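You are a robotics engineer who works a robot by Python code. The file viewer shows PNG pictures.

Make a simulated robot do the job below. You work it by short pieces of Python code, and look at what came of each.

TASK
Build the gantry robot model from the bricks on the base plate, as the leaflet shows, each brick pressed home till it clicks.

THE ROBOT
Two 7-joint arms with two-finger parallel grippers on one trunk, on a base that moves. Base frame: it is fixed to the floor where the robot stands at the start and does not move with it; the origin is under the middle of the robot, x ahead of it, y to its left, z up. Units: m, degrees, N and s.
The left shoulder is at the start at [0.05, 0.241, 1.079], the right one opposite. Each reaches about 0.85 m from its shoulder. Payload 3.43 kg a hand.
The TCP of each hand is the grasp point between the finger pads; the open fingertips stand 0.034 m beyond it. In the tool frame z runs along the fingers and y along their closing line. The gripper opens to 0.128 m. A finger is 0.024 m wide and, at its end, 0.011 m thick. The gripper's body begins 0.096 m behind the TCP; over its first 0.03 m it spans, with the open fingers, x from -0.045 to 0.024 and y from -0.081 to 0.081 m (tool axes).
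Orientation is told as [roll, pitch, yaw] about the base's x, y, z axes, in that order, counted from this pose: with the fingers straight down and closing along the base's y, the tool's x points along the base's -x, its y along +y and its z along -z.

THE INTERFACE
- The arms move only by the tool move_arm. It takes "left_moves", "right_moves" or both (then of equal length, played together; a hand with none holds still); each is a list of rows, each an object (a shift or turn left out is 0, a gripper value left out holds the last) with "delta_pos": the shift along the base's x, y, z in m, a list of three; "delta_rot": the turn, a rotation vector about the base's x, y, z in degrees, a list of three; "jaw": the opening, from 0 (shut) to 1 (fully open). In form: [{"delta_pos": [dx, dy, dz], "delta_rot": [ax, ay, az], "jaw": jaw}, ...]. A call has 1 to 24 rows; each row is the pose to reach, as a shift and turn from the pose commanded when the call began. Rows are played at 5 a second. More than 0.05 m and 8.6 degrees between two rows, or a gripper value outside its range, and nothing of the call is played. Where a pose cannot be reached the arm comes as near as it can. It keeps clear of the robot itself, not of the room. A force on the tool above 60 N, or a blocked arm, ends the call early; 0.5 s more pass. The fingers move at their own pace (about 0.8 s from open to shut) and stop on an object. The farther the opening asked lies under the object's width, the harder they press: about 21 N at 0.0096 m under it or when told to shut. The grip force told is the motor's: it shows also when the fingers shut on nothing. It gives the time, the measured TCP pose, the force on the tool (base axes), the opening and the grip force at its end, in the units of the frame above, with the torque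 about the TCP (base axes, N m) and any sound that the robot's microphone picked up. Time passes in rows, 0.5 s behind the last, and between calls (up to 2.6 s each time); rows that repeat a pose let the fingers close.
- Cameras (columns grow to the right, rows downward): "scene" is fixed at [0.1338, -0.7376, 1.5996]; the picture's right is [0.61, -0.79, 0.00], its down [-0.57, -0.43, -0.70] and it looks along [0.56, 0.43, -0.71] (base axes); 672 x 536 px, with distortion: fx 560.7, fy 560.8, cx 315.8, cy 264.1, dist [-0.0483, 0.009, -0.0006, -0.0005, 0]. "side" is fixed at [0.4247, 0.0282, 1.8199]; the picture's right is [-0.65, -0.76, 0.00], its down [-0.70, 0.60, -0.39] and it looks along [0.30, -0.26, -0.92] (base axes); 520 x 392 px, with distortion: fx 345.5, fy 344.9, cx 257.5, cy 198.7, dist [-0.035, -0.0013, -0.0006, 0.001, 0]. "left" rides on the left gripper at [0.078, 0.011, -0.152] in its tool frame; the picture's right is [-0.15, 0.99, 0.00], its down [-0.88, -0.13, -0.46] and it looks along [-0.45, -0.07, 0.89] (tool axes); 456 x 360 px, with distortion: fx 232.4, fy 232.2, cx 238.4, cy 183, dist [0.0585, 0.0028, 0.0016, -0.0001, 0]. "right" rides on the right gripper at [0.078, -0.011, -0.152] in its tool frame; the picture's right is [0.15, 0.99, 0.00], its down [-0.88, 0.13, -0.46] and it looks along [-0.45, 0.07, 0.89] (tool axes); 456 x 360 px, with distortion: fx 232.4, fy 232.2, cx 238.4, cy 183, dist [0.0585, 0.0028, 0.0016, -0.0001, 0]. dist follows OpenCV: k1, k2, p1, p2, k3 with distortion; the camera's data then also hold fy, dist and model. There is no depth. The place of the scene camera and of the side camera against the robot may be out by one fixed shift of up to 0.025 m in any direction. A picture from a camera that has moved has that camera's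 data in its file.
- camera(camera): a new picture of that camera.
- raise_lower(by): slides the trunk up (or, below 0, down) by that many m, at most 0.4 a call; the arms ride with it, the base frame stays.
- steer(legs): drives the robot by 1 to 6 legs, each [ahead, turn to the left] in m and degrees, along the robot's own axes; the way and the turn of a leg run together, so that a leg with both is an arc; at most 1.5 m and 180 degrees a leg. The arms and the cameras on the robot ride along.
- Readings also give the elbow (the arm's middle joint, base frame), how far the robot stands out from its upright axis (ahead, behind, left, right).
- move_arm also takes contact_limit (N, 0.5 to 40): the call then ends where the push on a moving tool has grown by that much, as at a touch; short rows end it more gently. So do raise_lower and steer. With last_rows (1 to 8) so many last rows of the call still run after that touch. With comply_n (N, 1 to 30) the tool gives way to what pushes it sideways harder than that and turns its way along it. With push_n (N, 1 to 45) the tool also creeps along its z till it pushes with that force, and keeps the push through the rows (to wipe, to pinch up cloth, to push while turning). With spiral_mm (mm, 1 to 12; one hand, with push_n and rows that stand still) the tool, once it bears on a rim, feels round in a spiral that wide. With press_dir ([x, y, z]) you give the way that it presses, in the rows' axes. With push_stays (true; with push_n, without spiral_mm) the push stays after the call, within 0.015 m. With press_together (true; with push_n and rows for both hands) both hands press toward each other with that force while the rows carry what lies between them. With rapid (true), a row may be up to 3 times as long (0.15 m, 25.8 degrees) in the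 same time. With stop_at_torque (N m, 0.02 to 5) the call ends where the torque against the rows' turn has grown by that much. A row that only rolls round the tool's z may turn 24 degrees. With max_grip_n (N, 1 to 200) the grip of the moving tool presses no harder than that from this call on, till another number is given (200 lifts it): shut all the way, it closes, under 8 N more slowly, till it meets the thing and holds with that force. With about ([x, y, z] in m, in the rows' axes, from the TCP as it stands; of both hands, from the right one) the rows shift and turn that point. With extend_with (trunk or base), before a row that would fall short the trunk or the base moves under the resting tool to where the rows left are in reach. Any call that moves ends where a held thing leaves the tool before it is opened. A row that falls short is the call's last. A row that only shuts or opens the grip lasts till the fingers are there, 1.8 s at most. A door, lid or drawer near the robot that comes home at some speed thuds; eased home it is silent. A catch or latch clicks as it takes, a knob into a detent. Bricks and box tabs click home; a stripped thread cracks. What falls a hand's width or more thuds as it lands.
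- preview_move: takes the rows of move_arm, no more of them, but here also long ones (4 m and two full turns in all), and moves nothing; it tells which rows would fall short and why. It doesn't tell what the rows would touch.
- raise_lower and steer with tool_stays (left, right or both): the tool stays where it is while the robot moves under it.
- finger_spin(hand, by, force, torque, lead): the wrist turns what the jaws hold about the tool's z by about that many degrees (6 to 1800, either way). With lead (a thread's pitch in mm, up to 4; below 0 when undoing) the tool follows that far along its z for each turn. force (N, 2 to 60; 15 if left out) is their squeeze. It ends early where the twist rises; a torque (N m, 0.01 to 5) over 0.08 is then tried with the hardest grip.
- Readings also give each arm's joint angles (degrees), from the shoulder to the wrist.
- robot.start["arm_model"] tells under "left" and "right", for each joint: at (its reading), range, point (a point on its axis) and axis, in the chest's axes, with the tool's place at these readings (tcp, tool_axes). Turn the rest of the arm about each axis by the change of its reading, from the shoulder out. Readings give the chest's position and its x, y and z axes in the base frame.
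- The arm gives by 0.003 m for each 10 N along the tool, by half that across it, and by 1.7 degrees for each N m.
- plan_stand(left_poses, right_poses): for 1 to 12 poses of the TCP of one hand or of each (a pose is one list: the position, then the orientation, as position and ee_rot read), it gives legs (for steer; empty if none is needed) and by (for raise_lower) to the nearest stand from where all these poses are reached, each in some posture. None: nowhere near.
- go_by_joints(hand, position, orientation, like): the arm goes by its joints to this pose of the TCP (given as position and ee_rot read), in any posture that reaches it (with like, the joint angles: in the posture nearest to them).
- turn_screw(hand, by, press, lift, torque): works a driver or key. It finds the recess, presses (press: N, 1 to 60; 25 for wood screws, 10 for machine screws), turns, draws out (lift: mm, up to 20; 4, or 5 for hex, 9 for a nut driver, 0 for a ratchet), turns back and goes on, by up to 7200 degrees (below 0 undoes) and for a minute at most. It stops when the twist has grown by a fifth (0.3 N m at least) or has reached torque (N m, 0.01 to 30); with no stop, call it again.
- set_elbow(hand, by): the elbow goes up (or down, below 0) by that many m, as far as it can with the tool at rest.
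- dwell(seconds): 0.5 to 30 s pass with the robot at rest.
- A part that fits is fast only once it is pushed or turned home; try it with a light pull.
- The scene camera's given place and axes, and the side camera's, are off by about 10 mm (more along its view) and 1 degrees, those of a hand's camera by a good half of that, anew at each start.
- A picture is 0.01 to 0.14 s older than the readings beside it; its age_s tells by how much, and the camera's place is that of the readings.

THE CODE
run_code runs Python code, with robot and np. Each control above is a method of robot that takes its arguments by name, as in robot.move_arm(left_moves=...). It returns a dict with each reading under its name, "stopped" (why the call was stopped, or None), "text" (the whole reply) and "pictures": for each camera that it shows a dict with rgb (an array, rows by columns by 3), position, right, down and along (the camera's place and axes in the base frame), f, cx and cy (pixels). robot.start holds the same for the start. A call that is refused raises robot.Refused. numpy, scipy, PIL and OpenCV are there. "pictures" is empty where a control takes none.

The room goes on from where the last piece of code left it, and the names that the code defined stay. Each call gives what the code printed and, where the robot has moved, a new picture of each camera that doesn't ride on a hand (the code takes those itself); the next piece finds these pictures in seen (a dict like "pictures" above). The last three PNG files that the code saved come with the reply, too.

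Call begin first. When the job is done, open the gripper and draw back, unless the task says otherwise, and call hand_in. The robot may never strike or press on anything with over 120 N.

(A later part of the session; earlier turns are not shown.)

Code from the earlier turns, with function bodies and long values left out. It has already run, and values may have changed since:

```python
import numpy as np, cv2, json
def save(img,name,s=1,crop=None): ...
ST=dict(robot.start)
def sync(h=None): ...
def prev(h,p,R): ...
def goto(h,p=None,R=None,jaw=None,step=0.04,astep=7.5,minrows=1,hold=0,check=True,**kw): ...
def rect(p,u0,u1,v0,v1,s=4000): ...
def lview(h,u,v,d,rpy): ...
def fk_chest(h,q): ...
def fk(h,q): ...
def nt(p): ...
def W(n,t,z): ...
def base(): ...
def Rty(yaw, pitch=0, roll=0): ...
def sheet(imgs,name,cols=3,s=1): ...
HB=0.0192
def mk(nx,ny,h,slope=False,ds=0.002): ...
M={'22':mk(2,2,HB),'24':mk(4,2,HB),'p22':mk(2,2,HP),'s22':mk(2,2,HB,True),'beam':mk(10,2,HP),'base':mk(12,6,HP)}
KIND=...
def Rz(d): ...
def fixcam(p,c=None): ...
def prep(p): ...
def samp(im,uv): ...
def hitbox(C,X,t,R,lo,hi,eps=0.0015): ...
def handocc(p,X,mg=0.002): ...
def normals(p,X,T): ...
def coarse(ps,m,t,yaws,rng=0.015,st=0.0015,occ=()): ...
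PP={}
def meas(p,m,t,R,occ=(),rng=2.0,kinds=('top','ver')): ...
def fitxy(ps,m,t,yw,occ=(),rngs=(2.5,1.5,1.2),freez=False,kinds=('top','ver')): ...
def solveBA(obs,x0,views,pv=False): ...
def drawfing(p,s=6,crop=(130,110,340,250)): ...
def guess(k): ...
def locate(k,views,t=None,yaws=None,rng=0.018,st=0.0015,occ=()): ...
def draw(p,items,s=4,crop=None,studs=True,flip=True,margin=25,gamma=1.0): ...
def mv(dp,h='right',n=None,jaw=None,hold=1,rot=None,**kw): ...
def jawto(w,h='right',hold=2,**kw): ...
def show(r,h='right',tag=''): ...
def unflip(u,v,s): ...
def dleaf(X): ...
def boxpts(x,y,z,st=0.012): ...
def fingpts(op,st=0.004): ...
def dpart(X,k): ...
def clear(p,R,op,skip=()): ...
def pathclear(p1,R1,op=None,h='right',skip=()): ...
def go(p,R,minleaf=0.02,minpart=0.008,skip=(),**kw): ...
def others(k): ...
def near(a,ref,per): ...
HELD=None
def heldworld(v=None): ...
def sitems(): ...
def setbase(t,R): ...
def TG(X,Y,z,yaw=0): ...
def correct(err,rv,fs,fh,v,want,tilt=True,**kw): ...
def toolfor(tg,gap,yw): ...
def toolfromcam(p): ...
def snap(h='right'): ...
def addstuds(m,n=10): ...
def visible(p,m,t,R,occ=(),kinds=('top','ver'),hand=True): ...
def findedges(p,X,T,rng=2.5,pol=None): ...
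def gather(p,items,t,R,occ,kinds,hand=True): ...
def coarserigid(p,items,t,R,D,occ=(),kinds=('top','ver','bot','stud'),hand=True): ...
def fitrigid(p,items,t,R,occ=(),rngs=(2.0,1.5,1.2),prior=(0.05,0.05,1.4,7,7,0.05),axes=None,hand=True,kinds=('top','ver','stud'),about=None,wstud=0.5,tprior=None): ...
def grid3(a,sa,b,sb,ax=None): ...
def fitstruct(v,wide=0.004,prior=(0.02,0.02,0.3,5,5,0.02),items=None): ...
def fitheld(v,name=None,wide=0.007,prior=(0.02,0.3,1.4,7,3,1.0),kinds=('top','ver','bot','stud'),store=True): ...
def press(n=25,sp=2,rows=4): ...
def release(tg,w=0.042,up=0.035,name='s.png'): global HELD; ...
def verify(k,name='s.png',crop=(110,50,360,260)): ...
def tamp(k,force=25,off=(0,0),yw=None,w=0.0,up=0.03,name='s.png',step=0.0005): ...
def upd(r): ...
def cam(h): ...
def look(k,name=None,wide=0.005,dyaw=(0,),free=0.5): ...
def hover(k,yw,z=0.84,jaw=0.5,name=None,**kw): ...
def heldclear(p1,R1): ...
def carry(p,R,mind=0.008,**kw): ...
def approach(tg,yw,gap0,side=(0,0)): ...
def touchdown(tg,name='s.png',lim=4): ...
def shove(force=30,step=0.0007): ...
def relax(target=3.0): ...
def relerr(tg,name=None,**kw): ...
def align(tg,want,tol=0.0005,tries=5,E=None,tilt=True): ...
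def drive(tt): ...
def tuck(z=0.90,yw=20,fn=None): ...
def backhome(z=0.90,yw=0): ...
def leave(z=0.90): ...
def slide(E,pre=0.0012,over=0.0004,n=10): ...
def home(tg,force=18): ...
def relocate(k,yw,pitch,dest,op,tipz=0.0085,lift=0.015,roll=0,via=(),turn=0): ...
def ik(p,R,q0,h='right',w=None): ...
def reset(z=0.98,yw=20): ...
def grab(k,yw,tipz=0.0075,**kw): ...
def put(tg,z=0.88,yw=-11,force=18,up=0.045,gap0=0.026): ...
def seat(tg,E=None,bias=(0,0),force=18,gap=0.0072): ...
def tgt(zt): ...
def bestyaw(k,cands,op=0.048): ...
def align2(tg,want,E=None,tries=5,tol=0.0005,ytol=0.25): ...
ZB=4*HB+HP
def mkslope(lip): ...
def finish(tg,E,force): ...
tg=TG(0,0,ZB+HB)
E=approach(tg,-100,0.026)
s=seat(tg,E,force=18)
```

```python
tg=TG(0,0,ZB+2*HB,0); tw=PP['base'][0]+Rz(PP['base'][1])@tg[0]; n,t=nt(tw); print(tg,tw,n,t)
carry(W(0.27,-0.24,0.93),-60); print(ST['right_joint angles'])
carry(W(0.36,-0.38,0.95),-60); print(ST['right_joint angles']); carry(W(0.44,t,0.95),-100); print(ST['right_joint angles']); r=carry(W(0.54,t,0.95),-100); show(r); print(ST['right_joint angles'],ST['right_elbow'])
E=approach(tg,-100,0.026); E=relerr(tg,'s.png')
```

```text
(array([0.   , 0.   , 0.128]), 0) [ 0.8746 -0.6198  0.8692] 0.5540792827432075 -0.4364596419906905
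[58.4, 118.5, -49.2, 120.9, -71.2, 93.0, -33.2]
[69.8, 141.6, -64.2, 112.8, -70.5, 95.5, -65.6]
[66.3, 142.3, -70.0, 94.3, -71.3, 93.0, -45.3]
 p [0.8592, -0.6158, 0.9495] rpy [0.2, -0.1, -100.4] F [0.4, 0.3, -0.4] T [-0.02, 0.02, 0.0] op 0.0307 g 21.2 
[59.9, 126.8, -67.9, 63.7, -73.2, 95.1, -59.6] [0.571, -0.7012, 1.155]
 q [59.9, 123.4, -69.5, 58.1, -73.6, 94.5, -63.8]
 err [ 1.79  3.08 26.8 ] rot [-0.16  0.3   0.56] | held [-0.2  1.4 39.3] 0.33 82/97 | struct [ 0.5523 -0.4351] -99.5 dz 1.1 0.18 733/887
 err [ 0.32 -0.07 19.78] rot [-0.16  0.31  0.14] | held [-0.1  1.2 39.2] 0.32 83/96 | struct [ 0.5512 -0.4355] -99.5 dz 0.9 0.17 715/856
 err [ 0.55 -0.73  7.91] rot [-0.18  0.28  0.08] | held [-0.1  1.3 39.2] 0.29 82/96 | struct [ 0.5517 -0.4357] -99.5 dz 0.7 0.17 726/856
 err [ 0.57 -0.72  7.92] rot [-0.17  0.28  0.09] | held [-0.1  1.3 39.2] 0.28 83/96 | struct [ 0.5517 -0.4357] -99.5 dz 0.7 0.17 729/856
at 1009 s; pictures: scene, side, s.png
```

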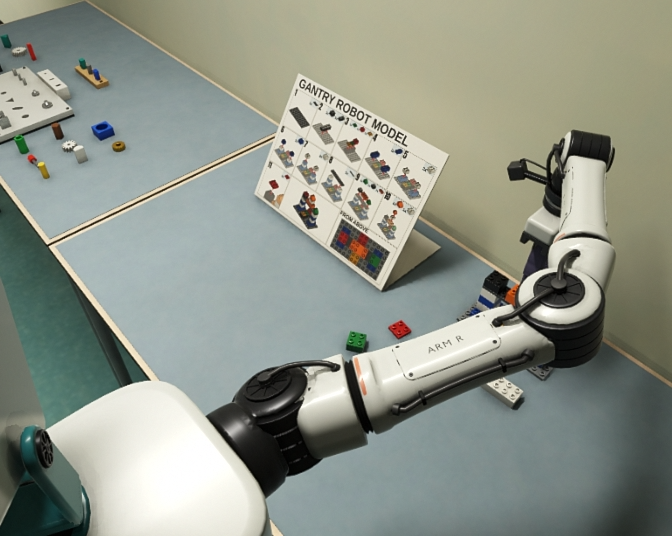

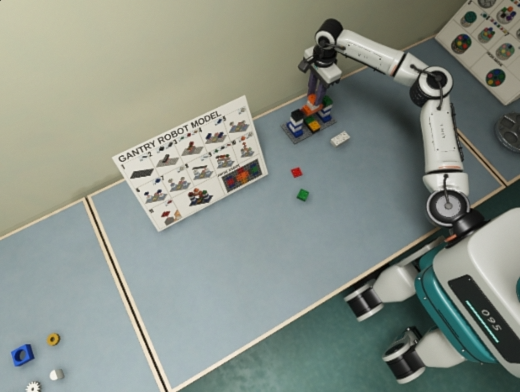

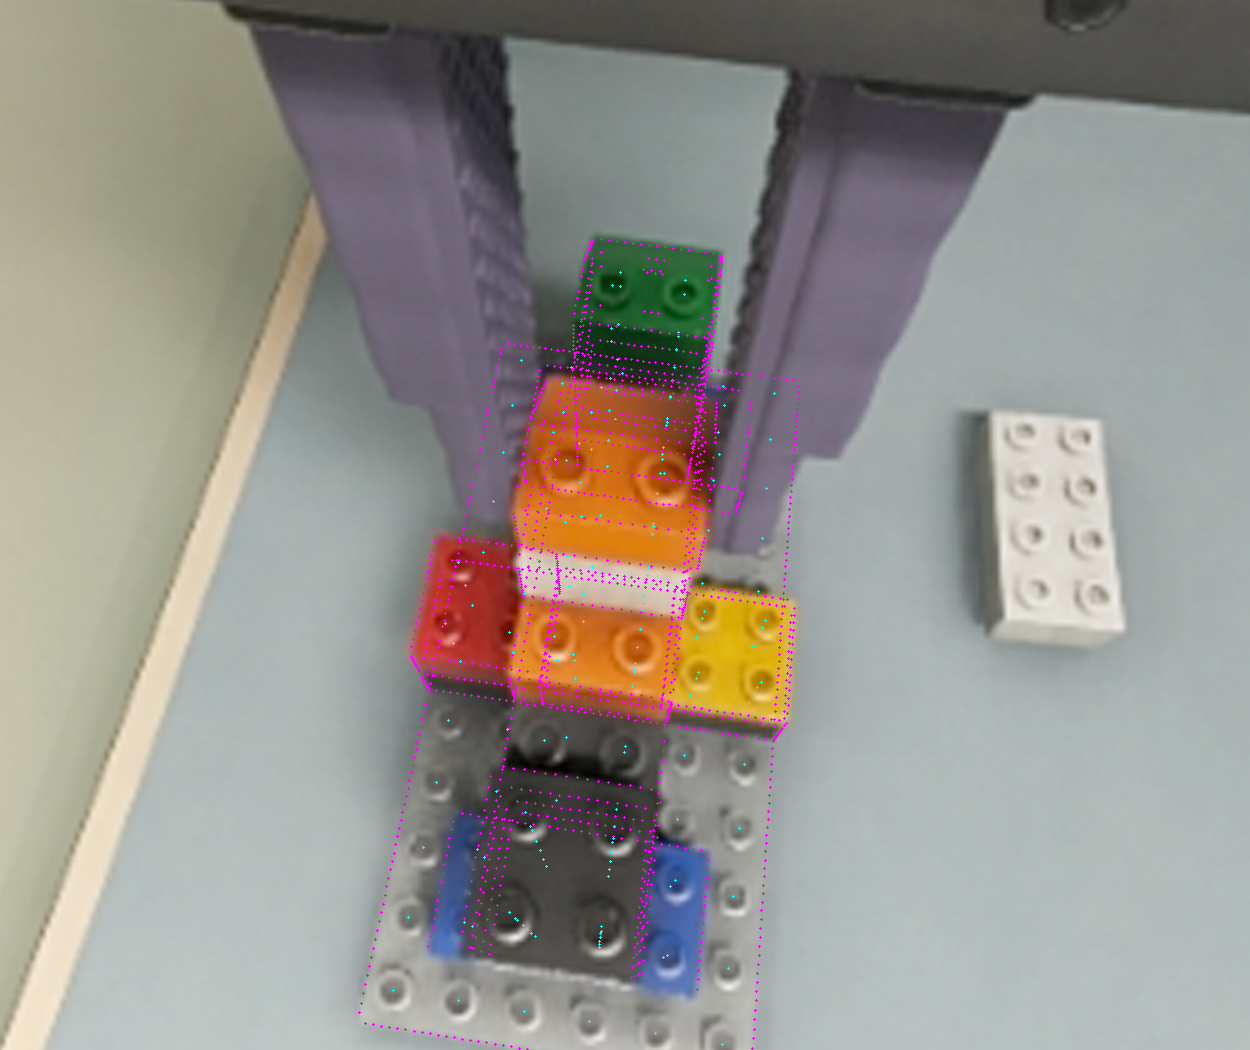

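```python
s=seat(tg,E,force=18); print(s)
```

```text
err [ 0.43 -0.76  6.97] rot [-0.15  0.23  0.14] | held [-0.1  1.3 39.2] 0.28 80/96 | struct [ 0.5511 -0.4359] -99.6 dz 0.5 0.18 724/854
 err [-0.36 -0.09  6.78] rot [-0.14  0.25  0.1 ] | held [-0.1  1.3 39.2] 0.31 82/96 | struct [ 0.5531 -0.4357] -99.4 dz 1.5 0.16 719/855
 down p [0.8715, -0.6179, 0.9128] rpy [-0.4, -0.2, -99.6] F [-0.7, 0.0, 1.1] T [0.0, 0.0, -0.05] op 0.0307 g 20.4 stopped in row 11 (right hand): the force on the tool changed by as much as was asked; the commanded pose now lies on the row's line, as far along as the tool got
 err [0.3  0.04 3.06] rot [-0.17  0.31 -0.01] | held [ 0.   1.2 39.4] 0.22 78/96 | struct [ 0.5521 -0.435 ] -99.5 dz 1.1 0.17 728/859
   ###  1017.7 heard: click
 shove p [0.8727, -0.6182, 0.9092] rpy [-0.3, -0.1, -99.7] F [-0.6, 0.8, 3.6] T [0.02, 0.06, -0.03] op 0.0307 g 21.0 heard: click | stopped in row 17 (right hand): the force on the tool changed by as much as was asked; the commanded pose now lies on the row's line, as far along as the tool got
 err [ 0.38  0.1  -0.18] rot [-0.01  0.31 -0.  ] | held [-0.2  1.3 39.3] 0.28 73/96 | struct [ 0.5521 -0.4356] -99.5 dz 0.9 0.18 740/860
['heard: click']
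at 1018 s; pictures: scene, side, s.png
```

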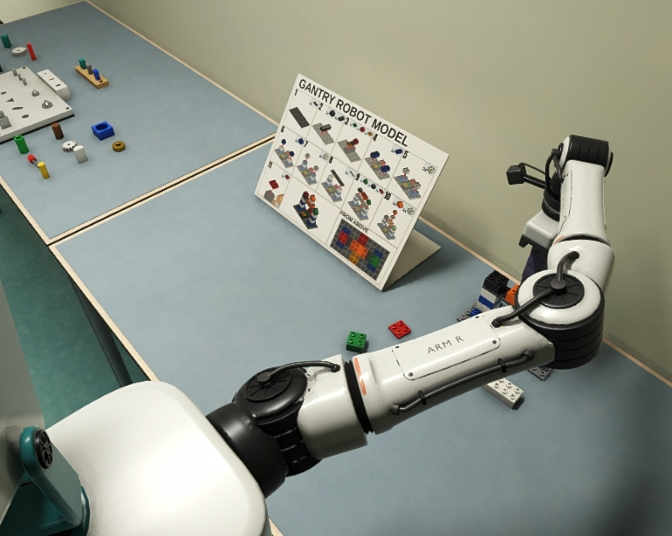

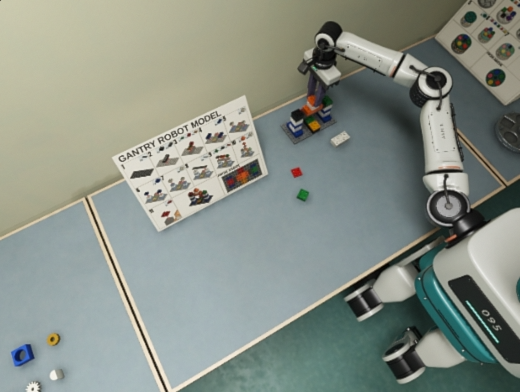

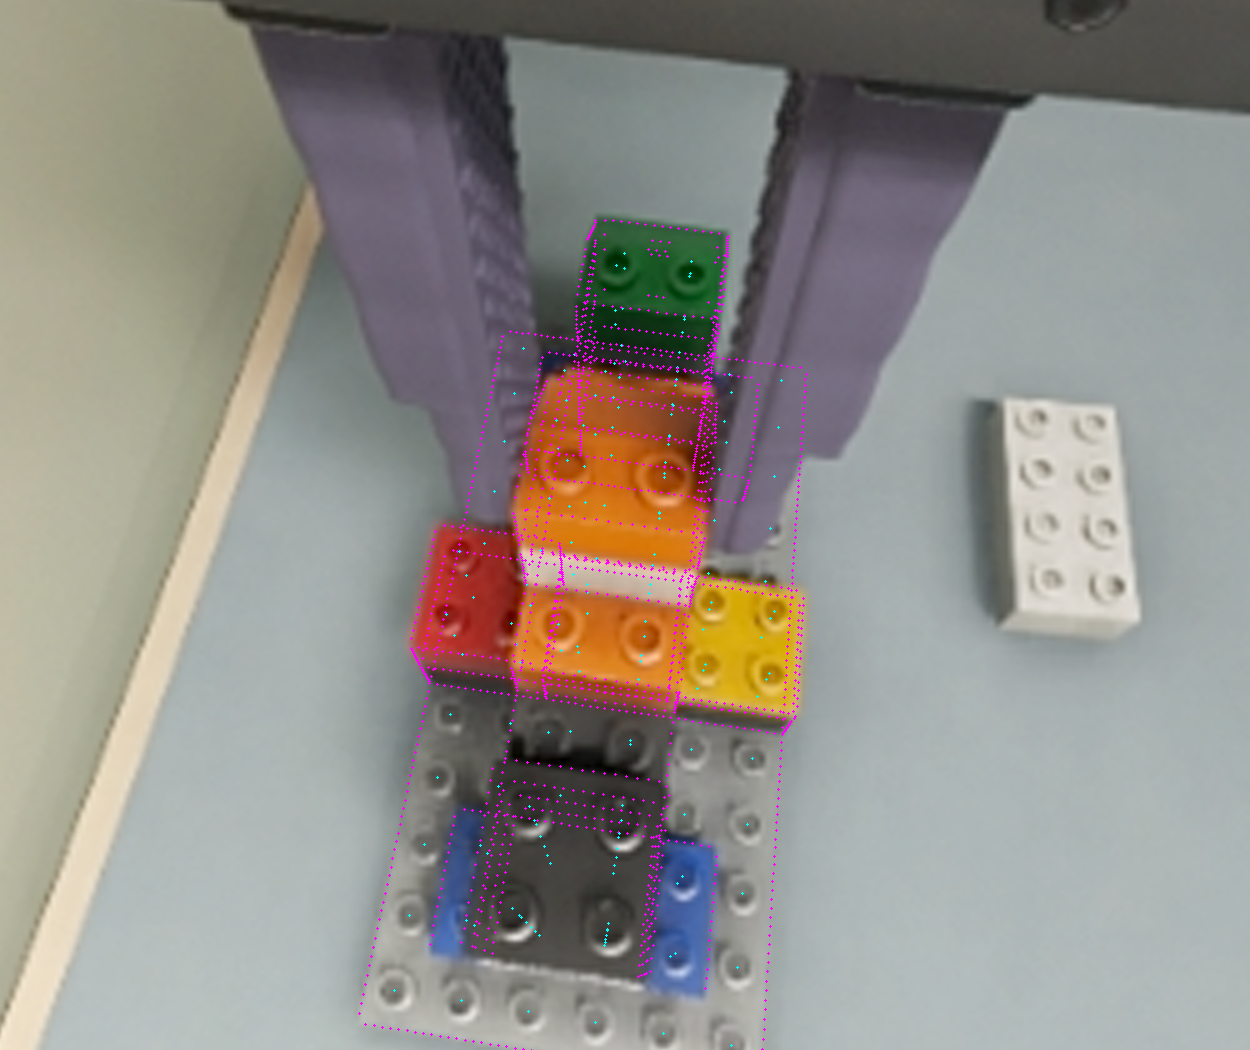

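```python
release(tg,w=0.042,up=0.045)
go(W(0.42,-0.44,0.955),-80,jaw=0.5); r=go(W(0.36,-0.33,0.92),-30); print(ST['right_joint angles'])
bestyaw('redP',(-20,-110))
f,v=hover('redP',-20,name='h.png')
```

```text
open p [0.8713, -0.618, 0.9074] rpy [-0.3, -0.1, -99.7] F [0.5, -0.6, -0.3] T [0.02, 0.0, -0.01] op 0.0415 g 0.1 
 up p [0.8712, -0.6184, 0.9538] rpy [-0.3, -0.1, -99.7] F [0.1, -1.3, 0.6] T [0.01, -0.02, -0.01] op 0.0415 g 0.1 
 struct [ 0.5519 -0.4355] yaw -99.49 dz 0.99 tilt -0.15 0.29 res 0.19 inl 956/1158 sig [0.15 0.14 0.48 0.09 0.08 0.1 ]
 seat orangeS dx dy dz [-0.03  0.09  0.06] rot [ 0.   -0.02 -0.23] res 0.15 inl 113/117
[68.7, 132.6, -66.0, 112.0, -73.8, 92.0, -88.5]
redP [(-21, ('green22', np.float64(0.0614)), np.float64(0.0554)), (-111, ('green22', np.float64(0.0287)), np.float64(0.0869))]
 q [67.9, 121.4, -77.6, 102.2, -80.0, 81.2, -99.2] elbow [ 0.29  -0.564] 1.1183
 look redP [ 0.3977 -0.2843] 69.81 dz -0.05 res 0.10 inl 93/104
at 1025 s; pictures: scene, side, s.png, h.png
```

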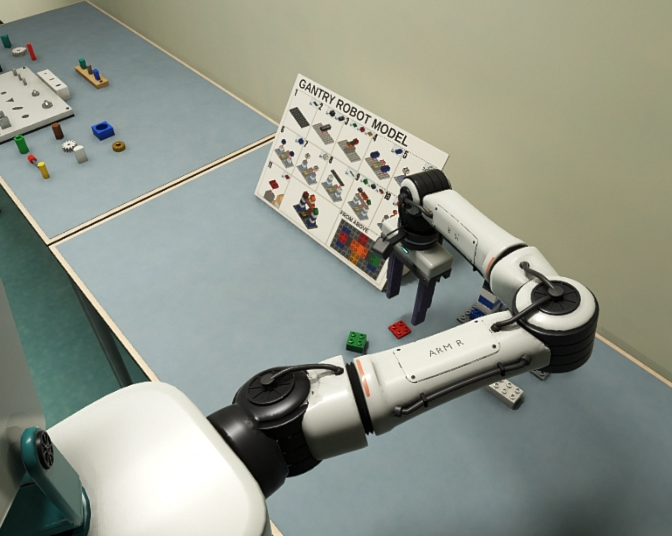

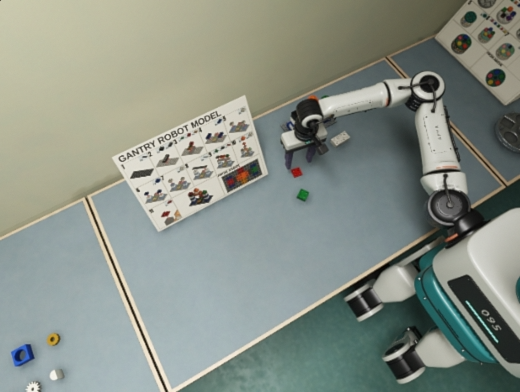

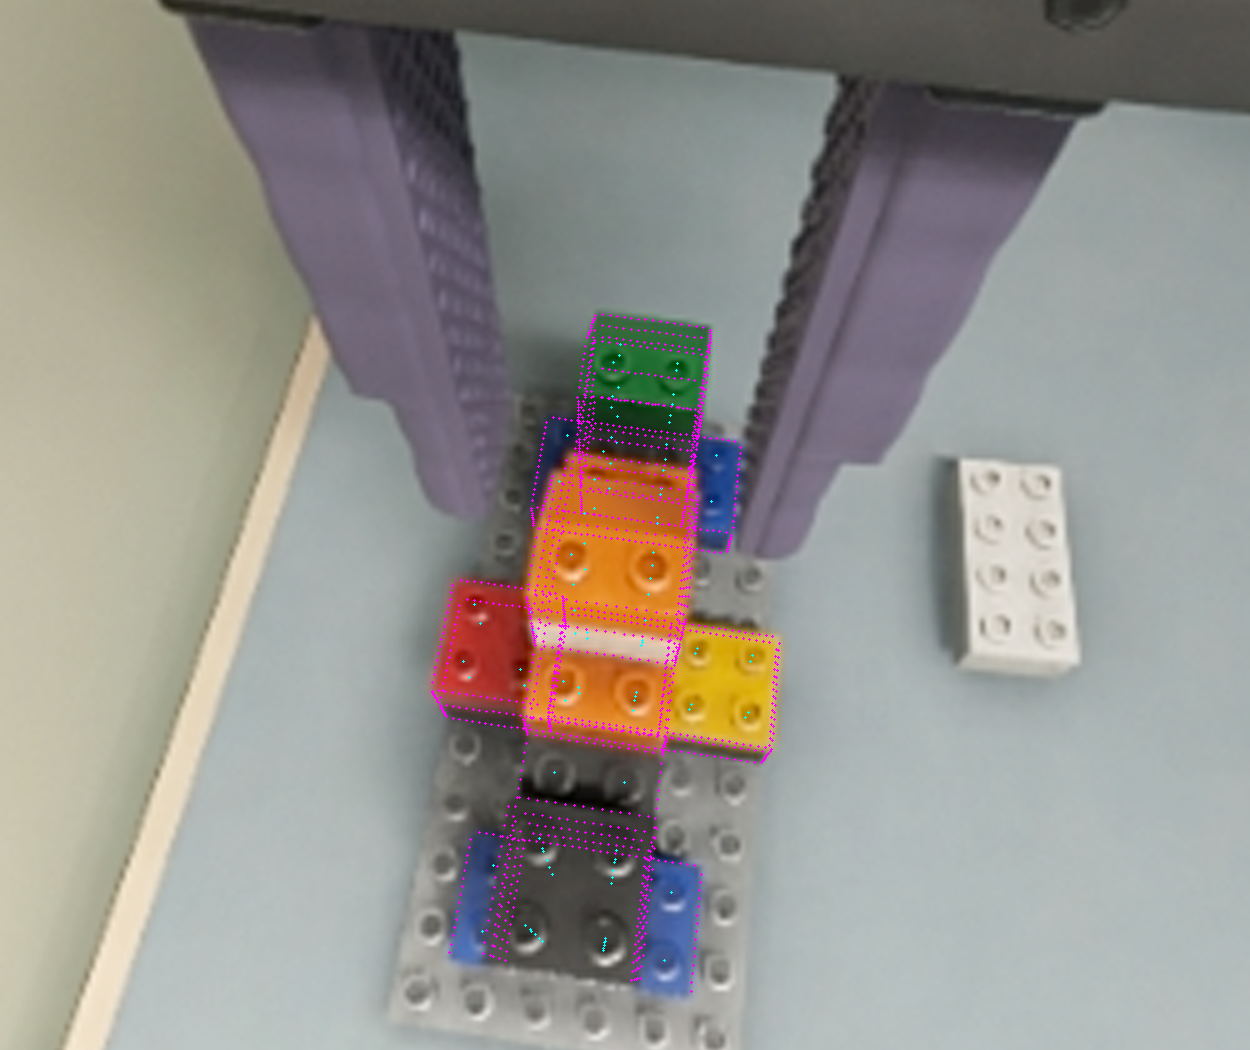

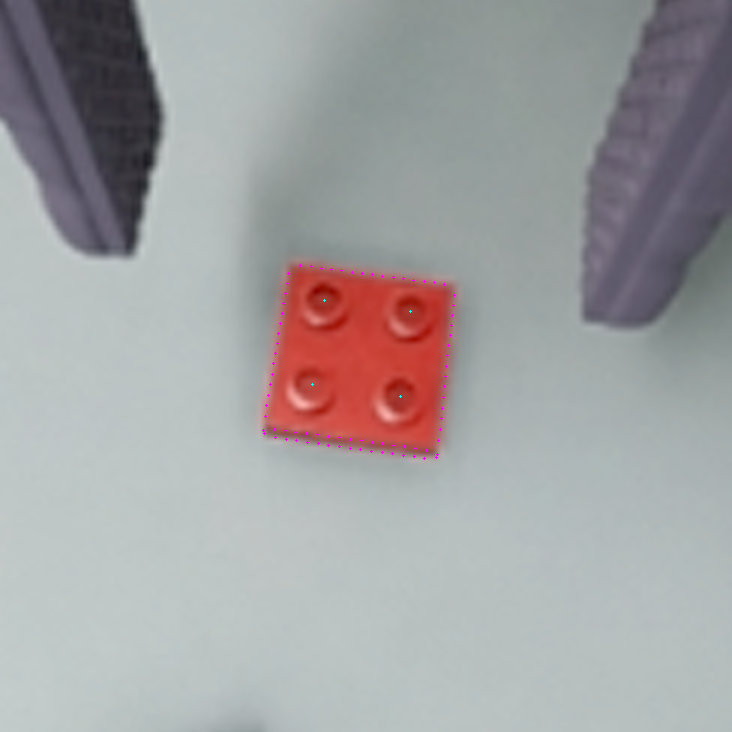

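```python
tg=TG(-4,0,ZB+HB); tw=PP['base'][0]+Rz(PP['base'][1])@tg[0]; n,t=nt(tw); print(tg,tw,n,t)
for yw in (-99.5,-9.5): print(yw,clear(tw+[0,0,0.034],Rty(yw),0.042,skip=['blackA','redP']))
f=grab('redP',-20,tipz=0.001,lift=0.10); print(HELD)
```

```text
(array([-0.064 ,  0.    ,  0.1088]), 0) [ 0.8831 -0.5553  0.85  ] 0.5498275203728422 -0.3715248861937181
-99.5 {'leaf': np.float64(0.0719), 'part': ('beam', np.float64(0.0156)), 'wall': np.float64(0.0478)}
-9.5 {'leaf': np.float64(0.098), 'part': ('orange24', np.float64(0.0002)), 'wall': np.float64(0.0827)}
 clearance {'leaf': np.float64(0.0578), 'part': ('green22', np.float64(0.0582)), 'wall': np.float64(0.2255)}
 look redP [ 0.3954 -0.2848] 70.0 dz -0.01 res 0.09 inl 104/104
 look redP [ 0.3962 -0.2839] 69.89 dz 0.37 res 0.13 inl 104/104
 touch p [0.749, -0.4415, 0.7758] rpy [-0.2, -0.2, -20.2] F [0.1, 0.5, -0.7] T [0.01, 0.01, 0.0] op 0.0476 g 0.1 stopped in row 7 (right hand): the force on the tool changed by as much as was asked; the commanded pose now lies on the row's line, as far along as the tool got
 look redP [ 0.3964 -0.2851] 69.77 dz 0.53 res 0.13 inl 104/104
 grip p [0.7491, -0.44, 0.7783] rpy [-0.2, -0.2, -20.2] F [-0.4, 0.1, 0.3] T [-0.01, 0.02, 0.0] op 0.0307 g 20.9 
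 lift p [0.7487, -0.4396, 0.8794] rpy [-0.2, -0.2, -20.2] F [-0.3, 0.3, -0.3] T [0.01, 0.02, 0.0] op 0.0307 g 21.0 
 held mm [ 0.04  1.28 35.4 ] rpy [ 0.22  0.   90.04] res 0.19 inl 77/88 sig [0.32 0.41 0.67 0.14 0.33 0.75]
 held mm [-0.56  1.35 36.84] rpy [ 0.19  0.   90.08] res 0.13 inl 78/88 sig [0.78 0.42 1.83 0.14 0.33 0.74]
{'k': 'redP', 't': array([0.    , 0.0013, 0.0336]), 'R': array([[-0.    ,  1.    , -0.0031],
       [ 1.    ,  0.    ,  0.    ],
       [ 0.    , -0.0031, -1.    ]]), 'from': (array([ 0.7496, -0.4405,  0.7412]), np.float64(69.77213058376695))}
at 1034 s; pictures: scene, side, h.png
```

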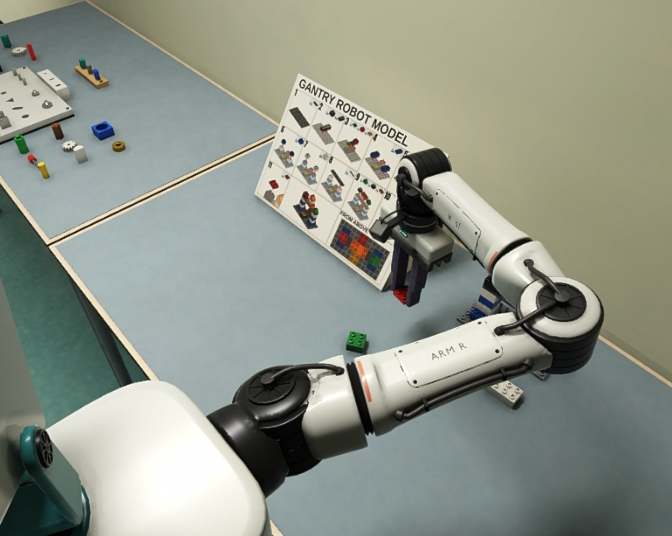

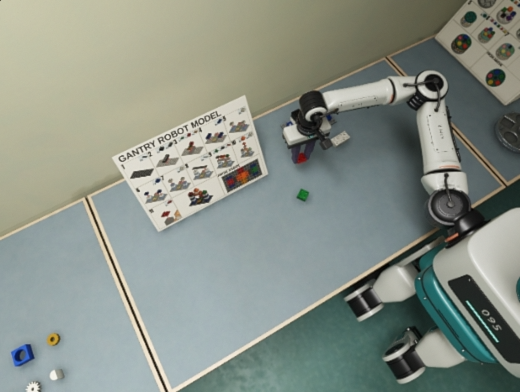

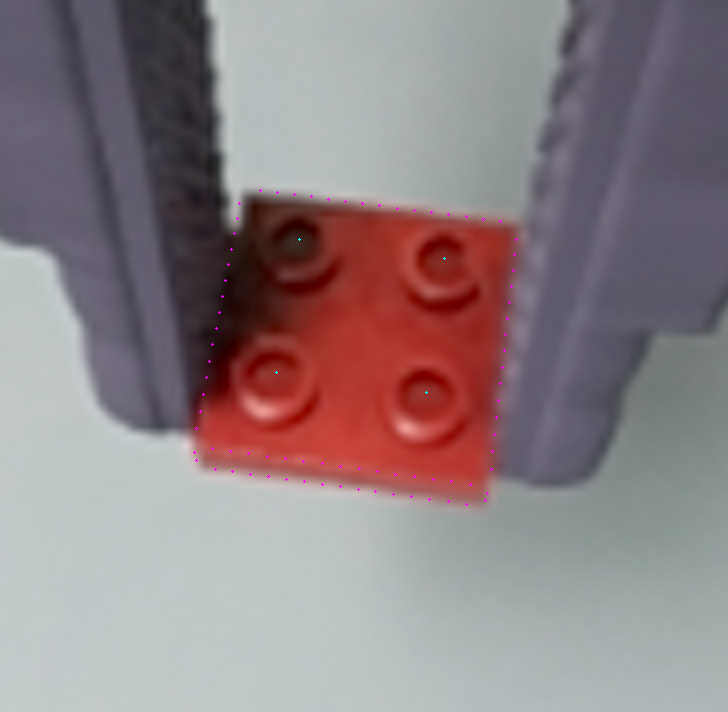

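```python
HELD['t'][2]=0.0354
carry(W(0.39,-0.36,0.92),-30); print(ST['right_joint angles'])
carry(W(0.42,t,0.92),-100); print(ST['right_joint angles']); r=carry(W(0.54,t,0.92),-100); show(r); print(ST['right_joint angles'],ST['right_elbow'])
E=approach(tg,-100,0.026); E=relerr(tg,'s.png')
```

```text
[71.0, 135.8, -69.4, 107.3, -74.7, 92.3, -97.3]
[63.3, 135.9, -69.8, 100.3, -71.4, 87.7, -33.6]
 p [0.8742, -0.5532, 0.9227] rpy [0.1, -0.1, -99.9] F [-0.8, 0.2, 0.0] T [0.0, 0.02, 0.01] op 0.0307 g 21.2 
[57.1, 120.0, -67.0, 64.7, -73.4, 91.3, -52.9] [0.597, -0.6723, 1.1435]
 q [57.4, 118.3, -68.6, 62.0, -73.4, 90.1, -55.0]
 err [ 0.03 -0.29 22.85] rot [ 0.24  0.04 -0.22] | held [ 1.1  1.3 35.3] 0.35 62/88 | struct [ 0.5523 -0.4364] -99.3 dz 0.9 0.19 487/614
 err [ 0.07 -0.2  19.85] rot [ 0.19  0.13 -0.19] | held [ 1.2  1.3 35.6] 0.40 55/89 | struct [ 0.5519 -0.4368] -99.3 dz 0.9 0.22 518/612
 err [-0.32 -1.29  7.41] rot [ 0.29  0.21 -0.06] | held [ 1.3  0.9 35.6] 0.40 63/90 | struct [ 0.5521 -0.4353] -99.4 dz 1.1 0.18 517/625
 err [-0.32 -1.29  7.42] rot [ 0.29  0.22 -0.06] | held [ 1.3  0.8 35.6] 0.39 62/90 | struct [ 0.5521 -0.4353] -99.4 dz 1.1 0.18 522/626
at 1042 s; pictures: scene, side, s.png
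```

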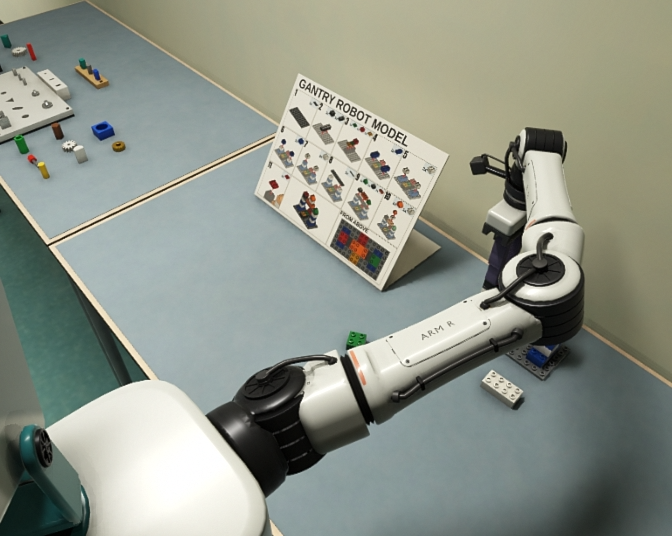

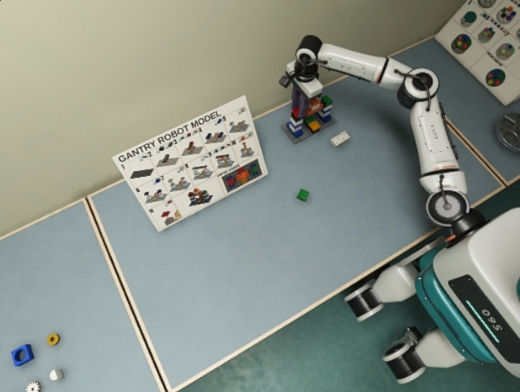

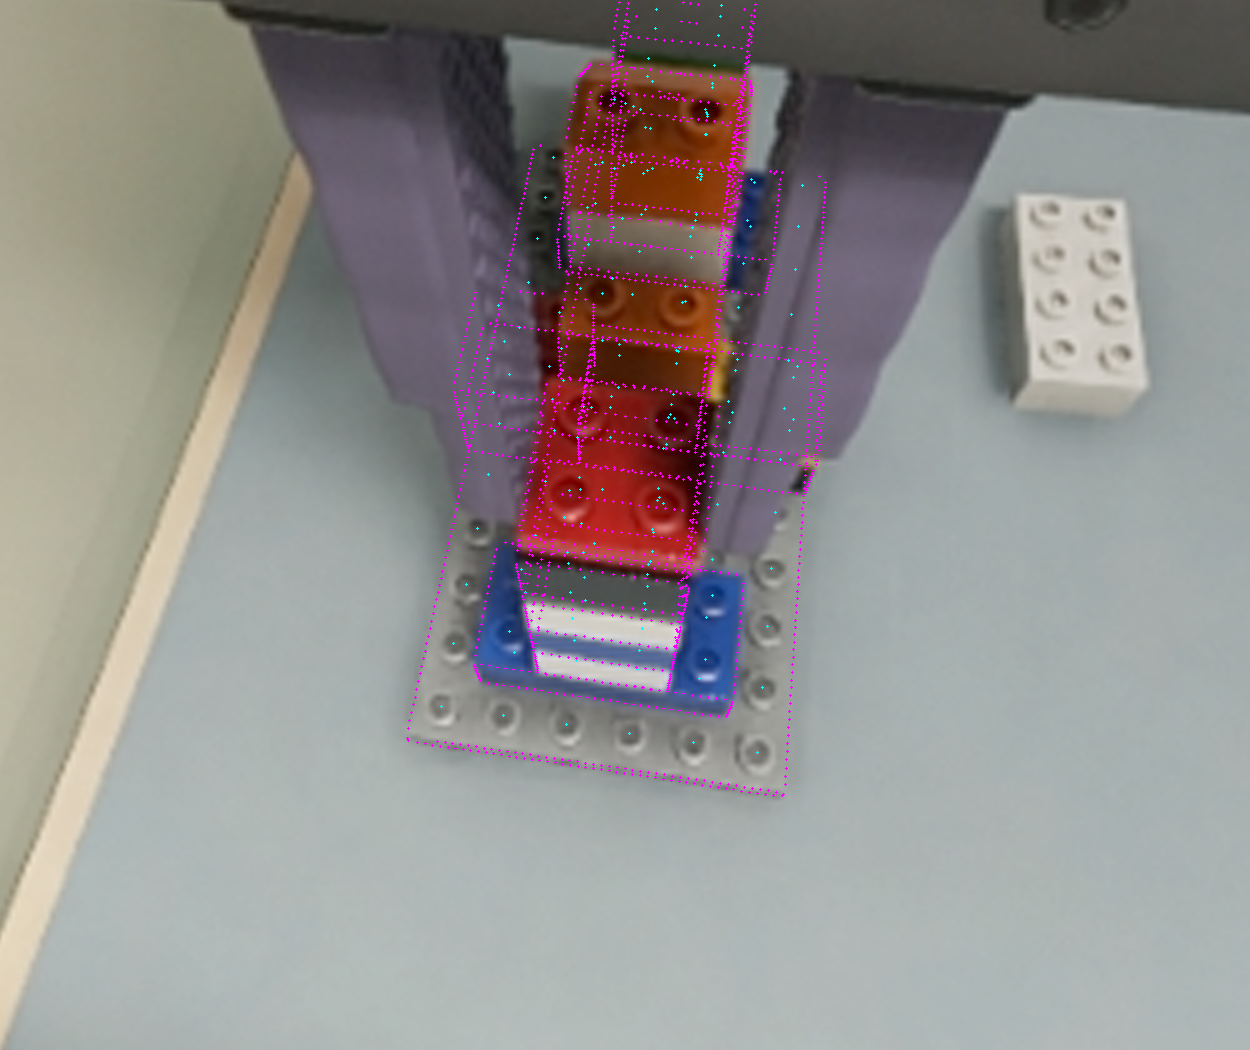

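```python
print(HELD)
v=fixcam(snap()); m=M[KIND['redP']]
pt,Rt=v['tool']
ims=[]
for i,tl in enumerate(([0.00004,0.00128,0.0354],[0.0013,0.0008,0.0356])):
    save(draw(v,[(m,pt+Rt@np.array(tl),Rt@HELD['R'])],s=10,crop='auto',margin=18,gamma=0.6),'ab'[i]+'.png')
```

```text
{'k': 'redP', 't': array([0.0013, 0.0008, 0.0354]), 'R': array([[-0.    ,  1.    , -0.0031],
       [ 1.    ,  0.    ,  0.    ],
       [ 0.    , -0.0031, -1.    ]]), 'from': (array([ 0.7496, -0.4405,  0.7412]), np.float64(69.77213058376695))}
at 1042 s; pictures: a.png, b.png
```

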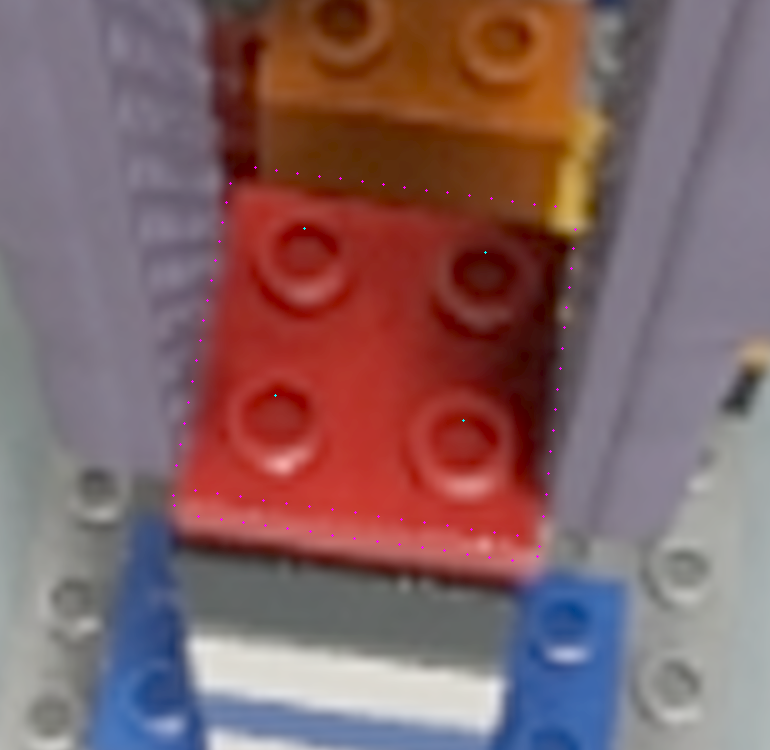

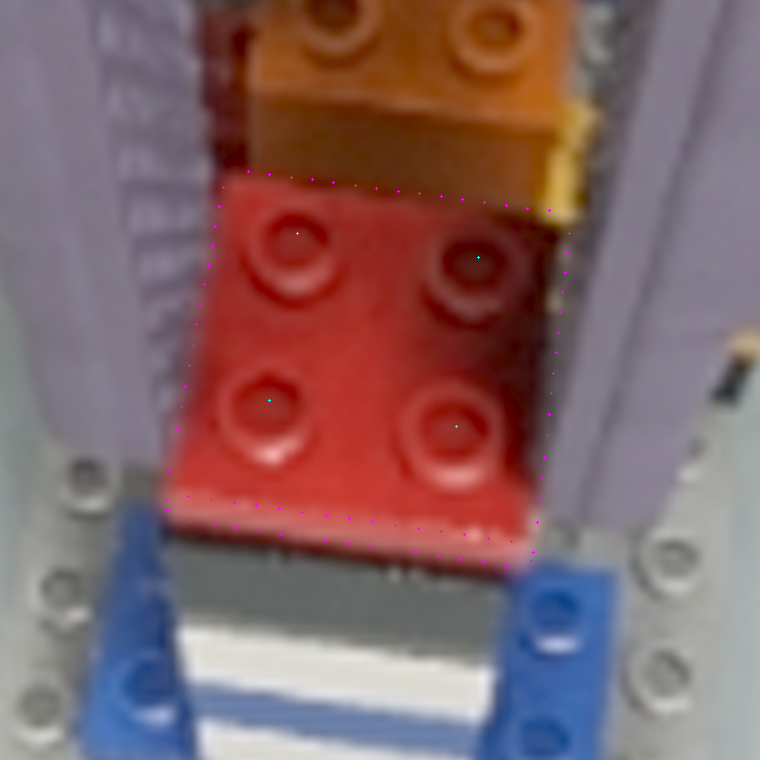

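```python
E=align(tg,[0,0,0.0072],tol=0.0005,tries=3); E=touchdown(tg,lim=3)
v=E[4]; fitheld(v,'a.png',wide=0,prior=(0.02,0.1,0.05,7,3,1.0),store=False)
```

```text
err [-0.34 -1.31  7.45] rot [ 0.29  0.21 -0.06] | held [ 1.3  0.8 35.6] 0.39 65/90 | struct [ 0.5521 -0.4353] -99.4 dz 1.1 0.18 519/626
 err [ 0.12 -0.67  7.21] rot [ 0.21  0.22 -0.17] | held [ 1.3  0.7 35.6] 0.50 67/90 | struct [ 0.5523 -0.4355] -99.3 dz 0.3 0.21 510/613
 err [-0.24 -0.07  7.36] rot [ 0.24  0.22 -0.13] | held [ 1.3  0.8 35.6] 0.40 65/90 | struct [ 0.5522 -0.4356] -99.3 dz 0.3 0.20 523/630
 down p [0.8818, -0.5551, 0.8946] rpy [0.1, -0.2, -99.7] F [0.3, 0.5, 1.0] T [-0.04, 0.02, 0.02] op 0.0307 g 21.0 stopped in row 6 (right hand): the force on the tool changed by as much as was asked; the commanded pose now lies on the row's line, as far along as the tool got
 err [-0.06  0.09  7.09] rot [ 0.23  0.22 -0.16] | held [ 1.3  1.1 35.6] 0.37 64/90 | struct [ 0.5522 -0.4355] -99.3 dz 0.2 0.21 515/623
 held mm [-0.22  1.29 39.85] rpy [ 0.22  0.   90.13] res 0.19 inl 80/88 sig [0.85 0.46 2.13 0.14 0.33 0.74]
at 1046 s; pictures: scene, side, s.png, a.png
```

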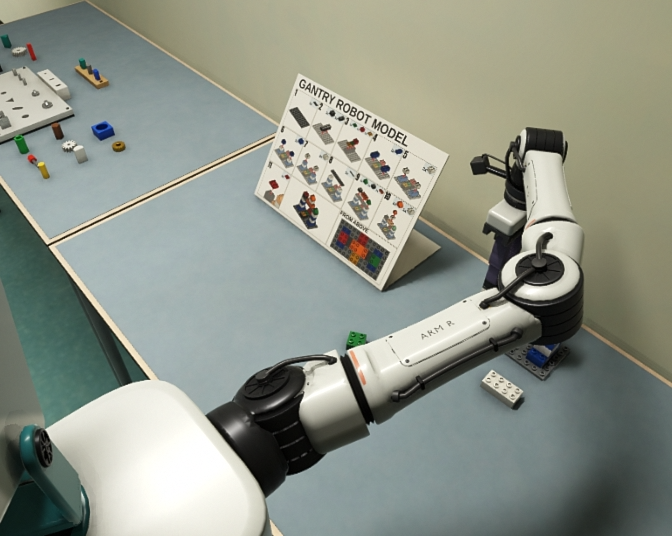

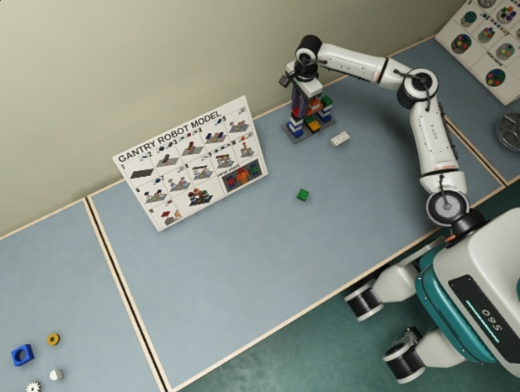

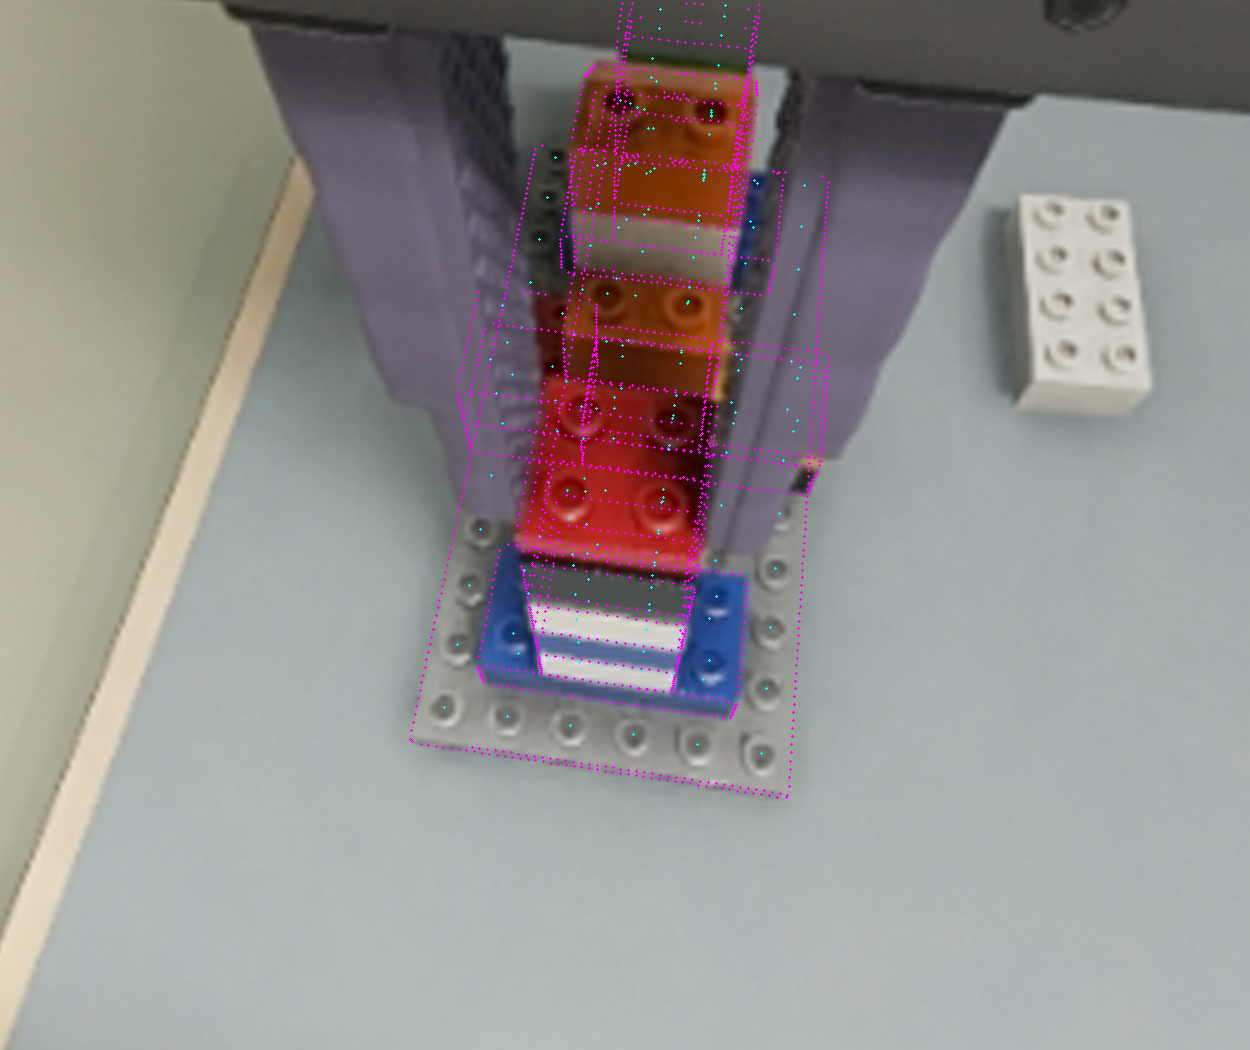

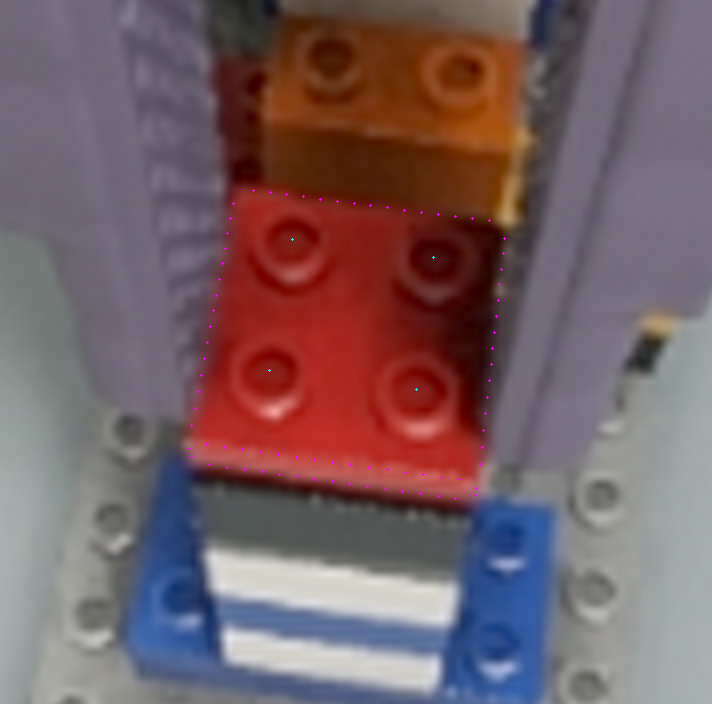

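```python
HELD['t']=np.array([0.0001,0.0013,0.0388])
E=relerr(tg); fitheld(E[4],wide=0,prior=(0.02,0.1,0.05,7,3,1.0),store=False)
slide(E,pre=0.0010,over=0.0003); E=relerr(tg); E=touchdown(tg,lim=4)
f=fitheld(E[4],'a.png',wide=0,prior=(0.02,0.1,0.05,7,3,1.0),store=False)
```

```text
err [1.08 0.21 3.86] rot [ 0.25  0.21 -0.07] | held [ 0.2  1.3 38.9] 0.20 80/88 | struct [ 0.5521 -0.4355] -99.3 dz 0.2 0.21 523/628
 held mm [-0.22  1.29 39.83] rpy [ 0.22  0.   90.13] res 0.21 inl 80/88 sig [0.85 0.46 2.13 0.14 0.33 0.74]
 slide p [0.8837, -0.5537, 0.893] rpy [0.0, -0.3, -99.7] F [-0.7, 0.2, -0.4] T [-0.04, 0.05, -0.02] op 0.0307 g 21.2 
 err [0.02 0.08 2.83] rot [0.18 0.13 0.27] | held [ 0.1  1.1 38.9] 0.19 79/88 | struct [ 0.5532 -0.4345] -99.5 dz 1.2 0.21 510/632
 down p [0.8836, -0.5537, 0.8928] rpy [0.1, -0.2, -99.7] F [0.2, 0.0, -0.9] T [-0.02, -0.01, 0.0] op 0.0307 g 21.3 stopped in row 4 (right hand): the force on the tool changed by as much as was asked; the commanded pose now lies on the row's line, as far along as the tool got
 err [-0.17  0.05  2.89] rot [0.23 0.09 0.25] | held [ 0.1  1.1 38.9] 0.25 73/88 | struct [ 0.5521 -0.4356] -99.5 dz 1.6 0.20 501/631
 held mm [-0.41  1.17 40.14] rpy [ 0.2   0.   90.21] res 0.19 inl 77/88 sig [0.84 0.54 2.12 0.14 0.33 0.74]
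at 1049 s; pictures: scene, side, s.png, a.png
```

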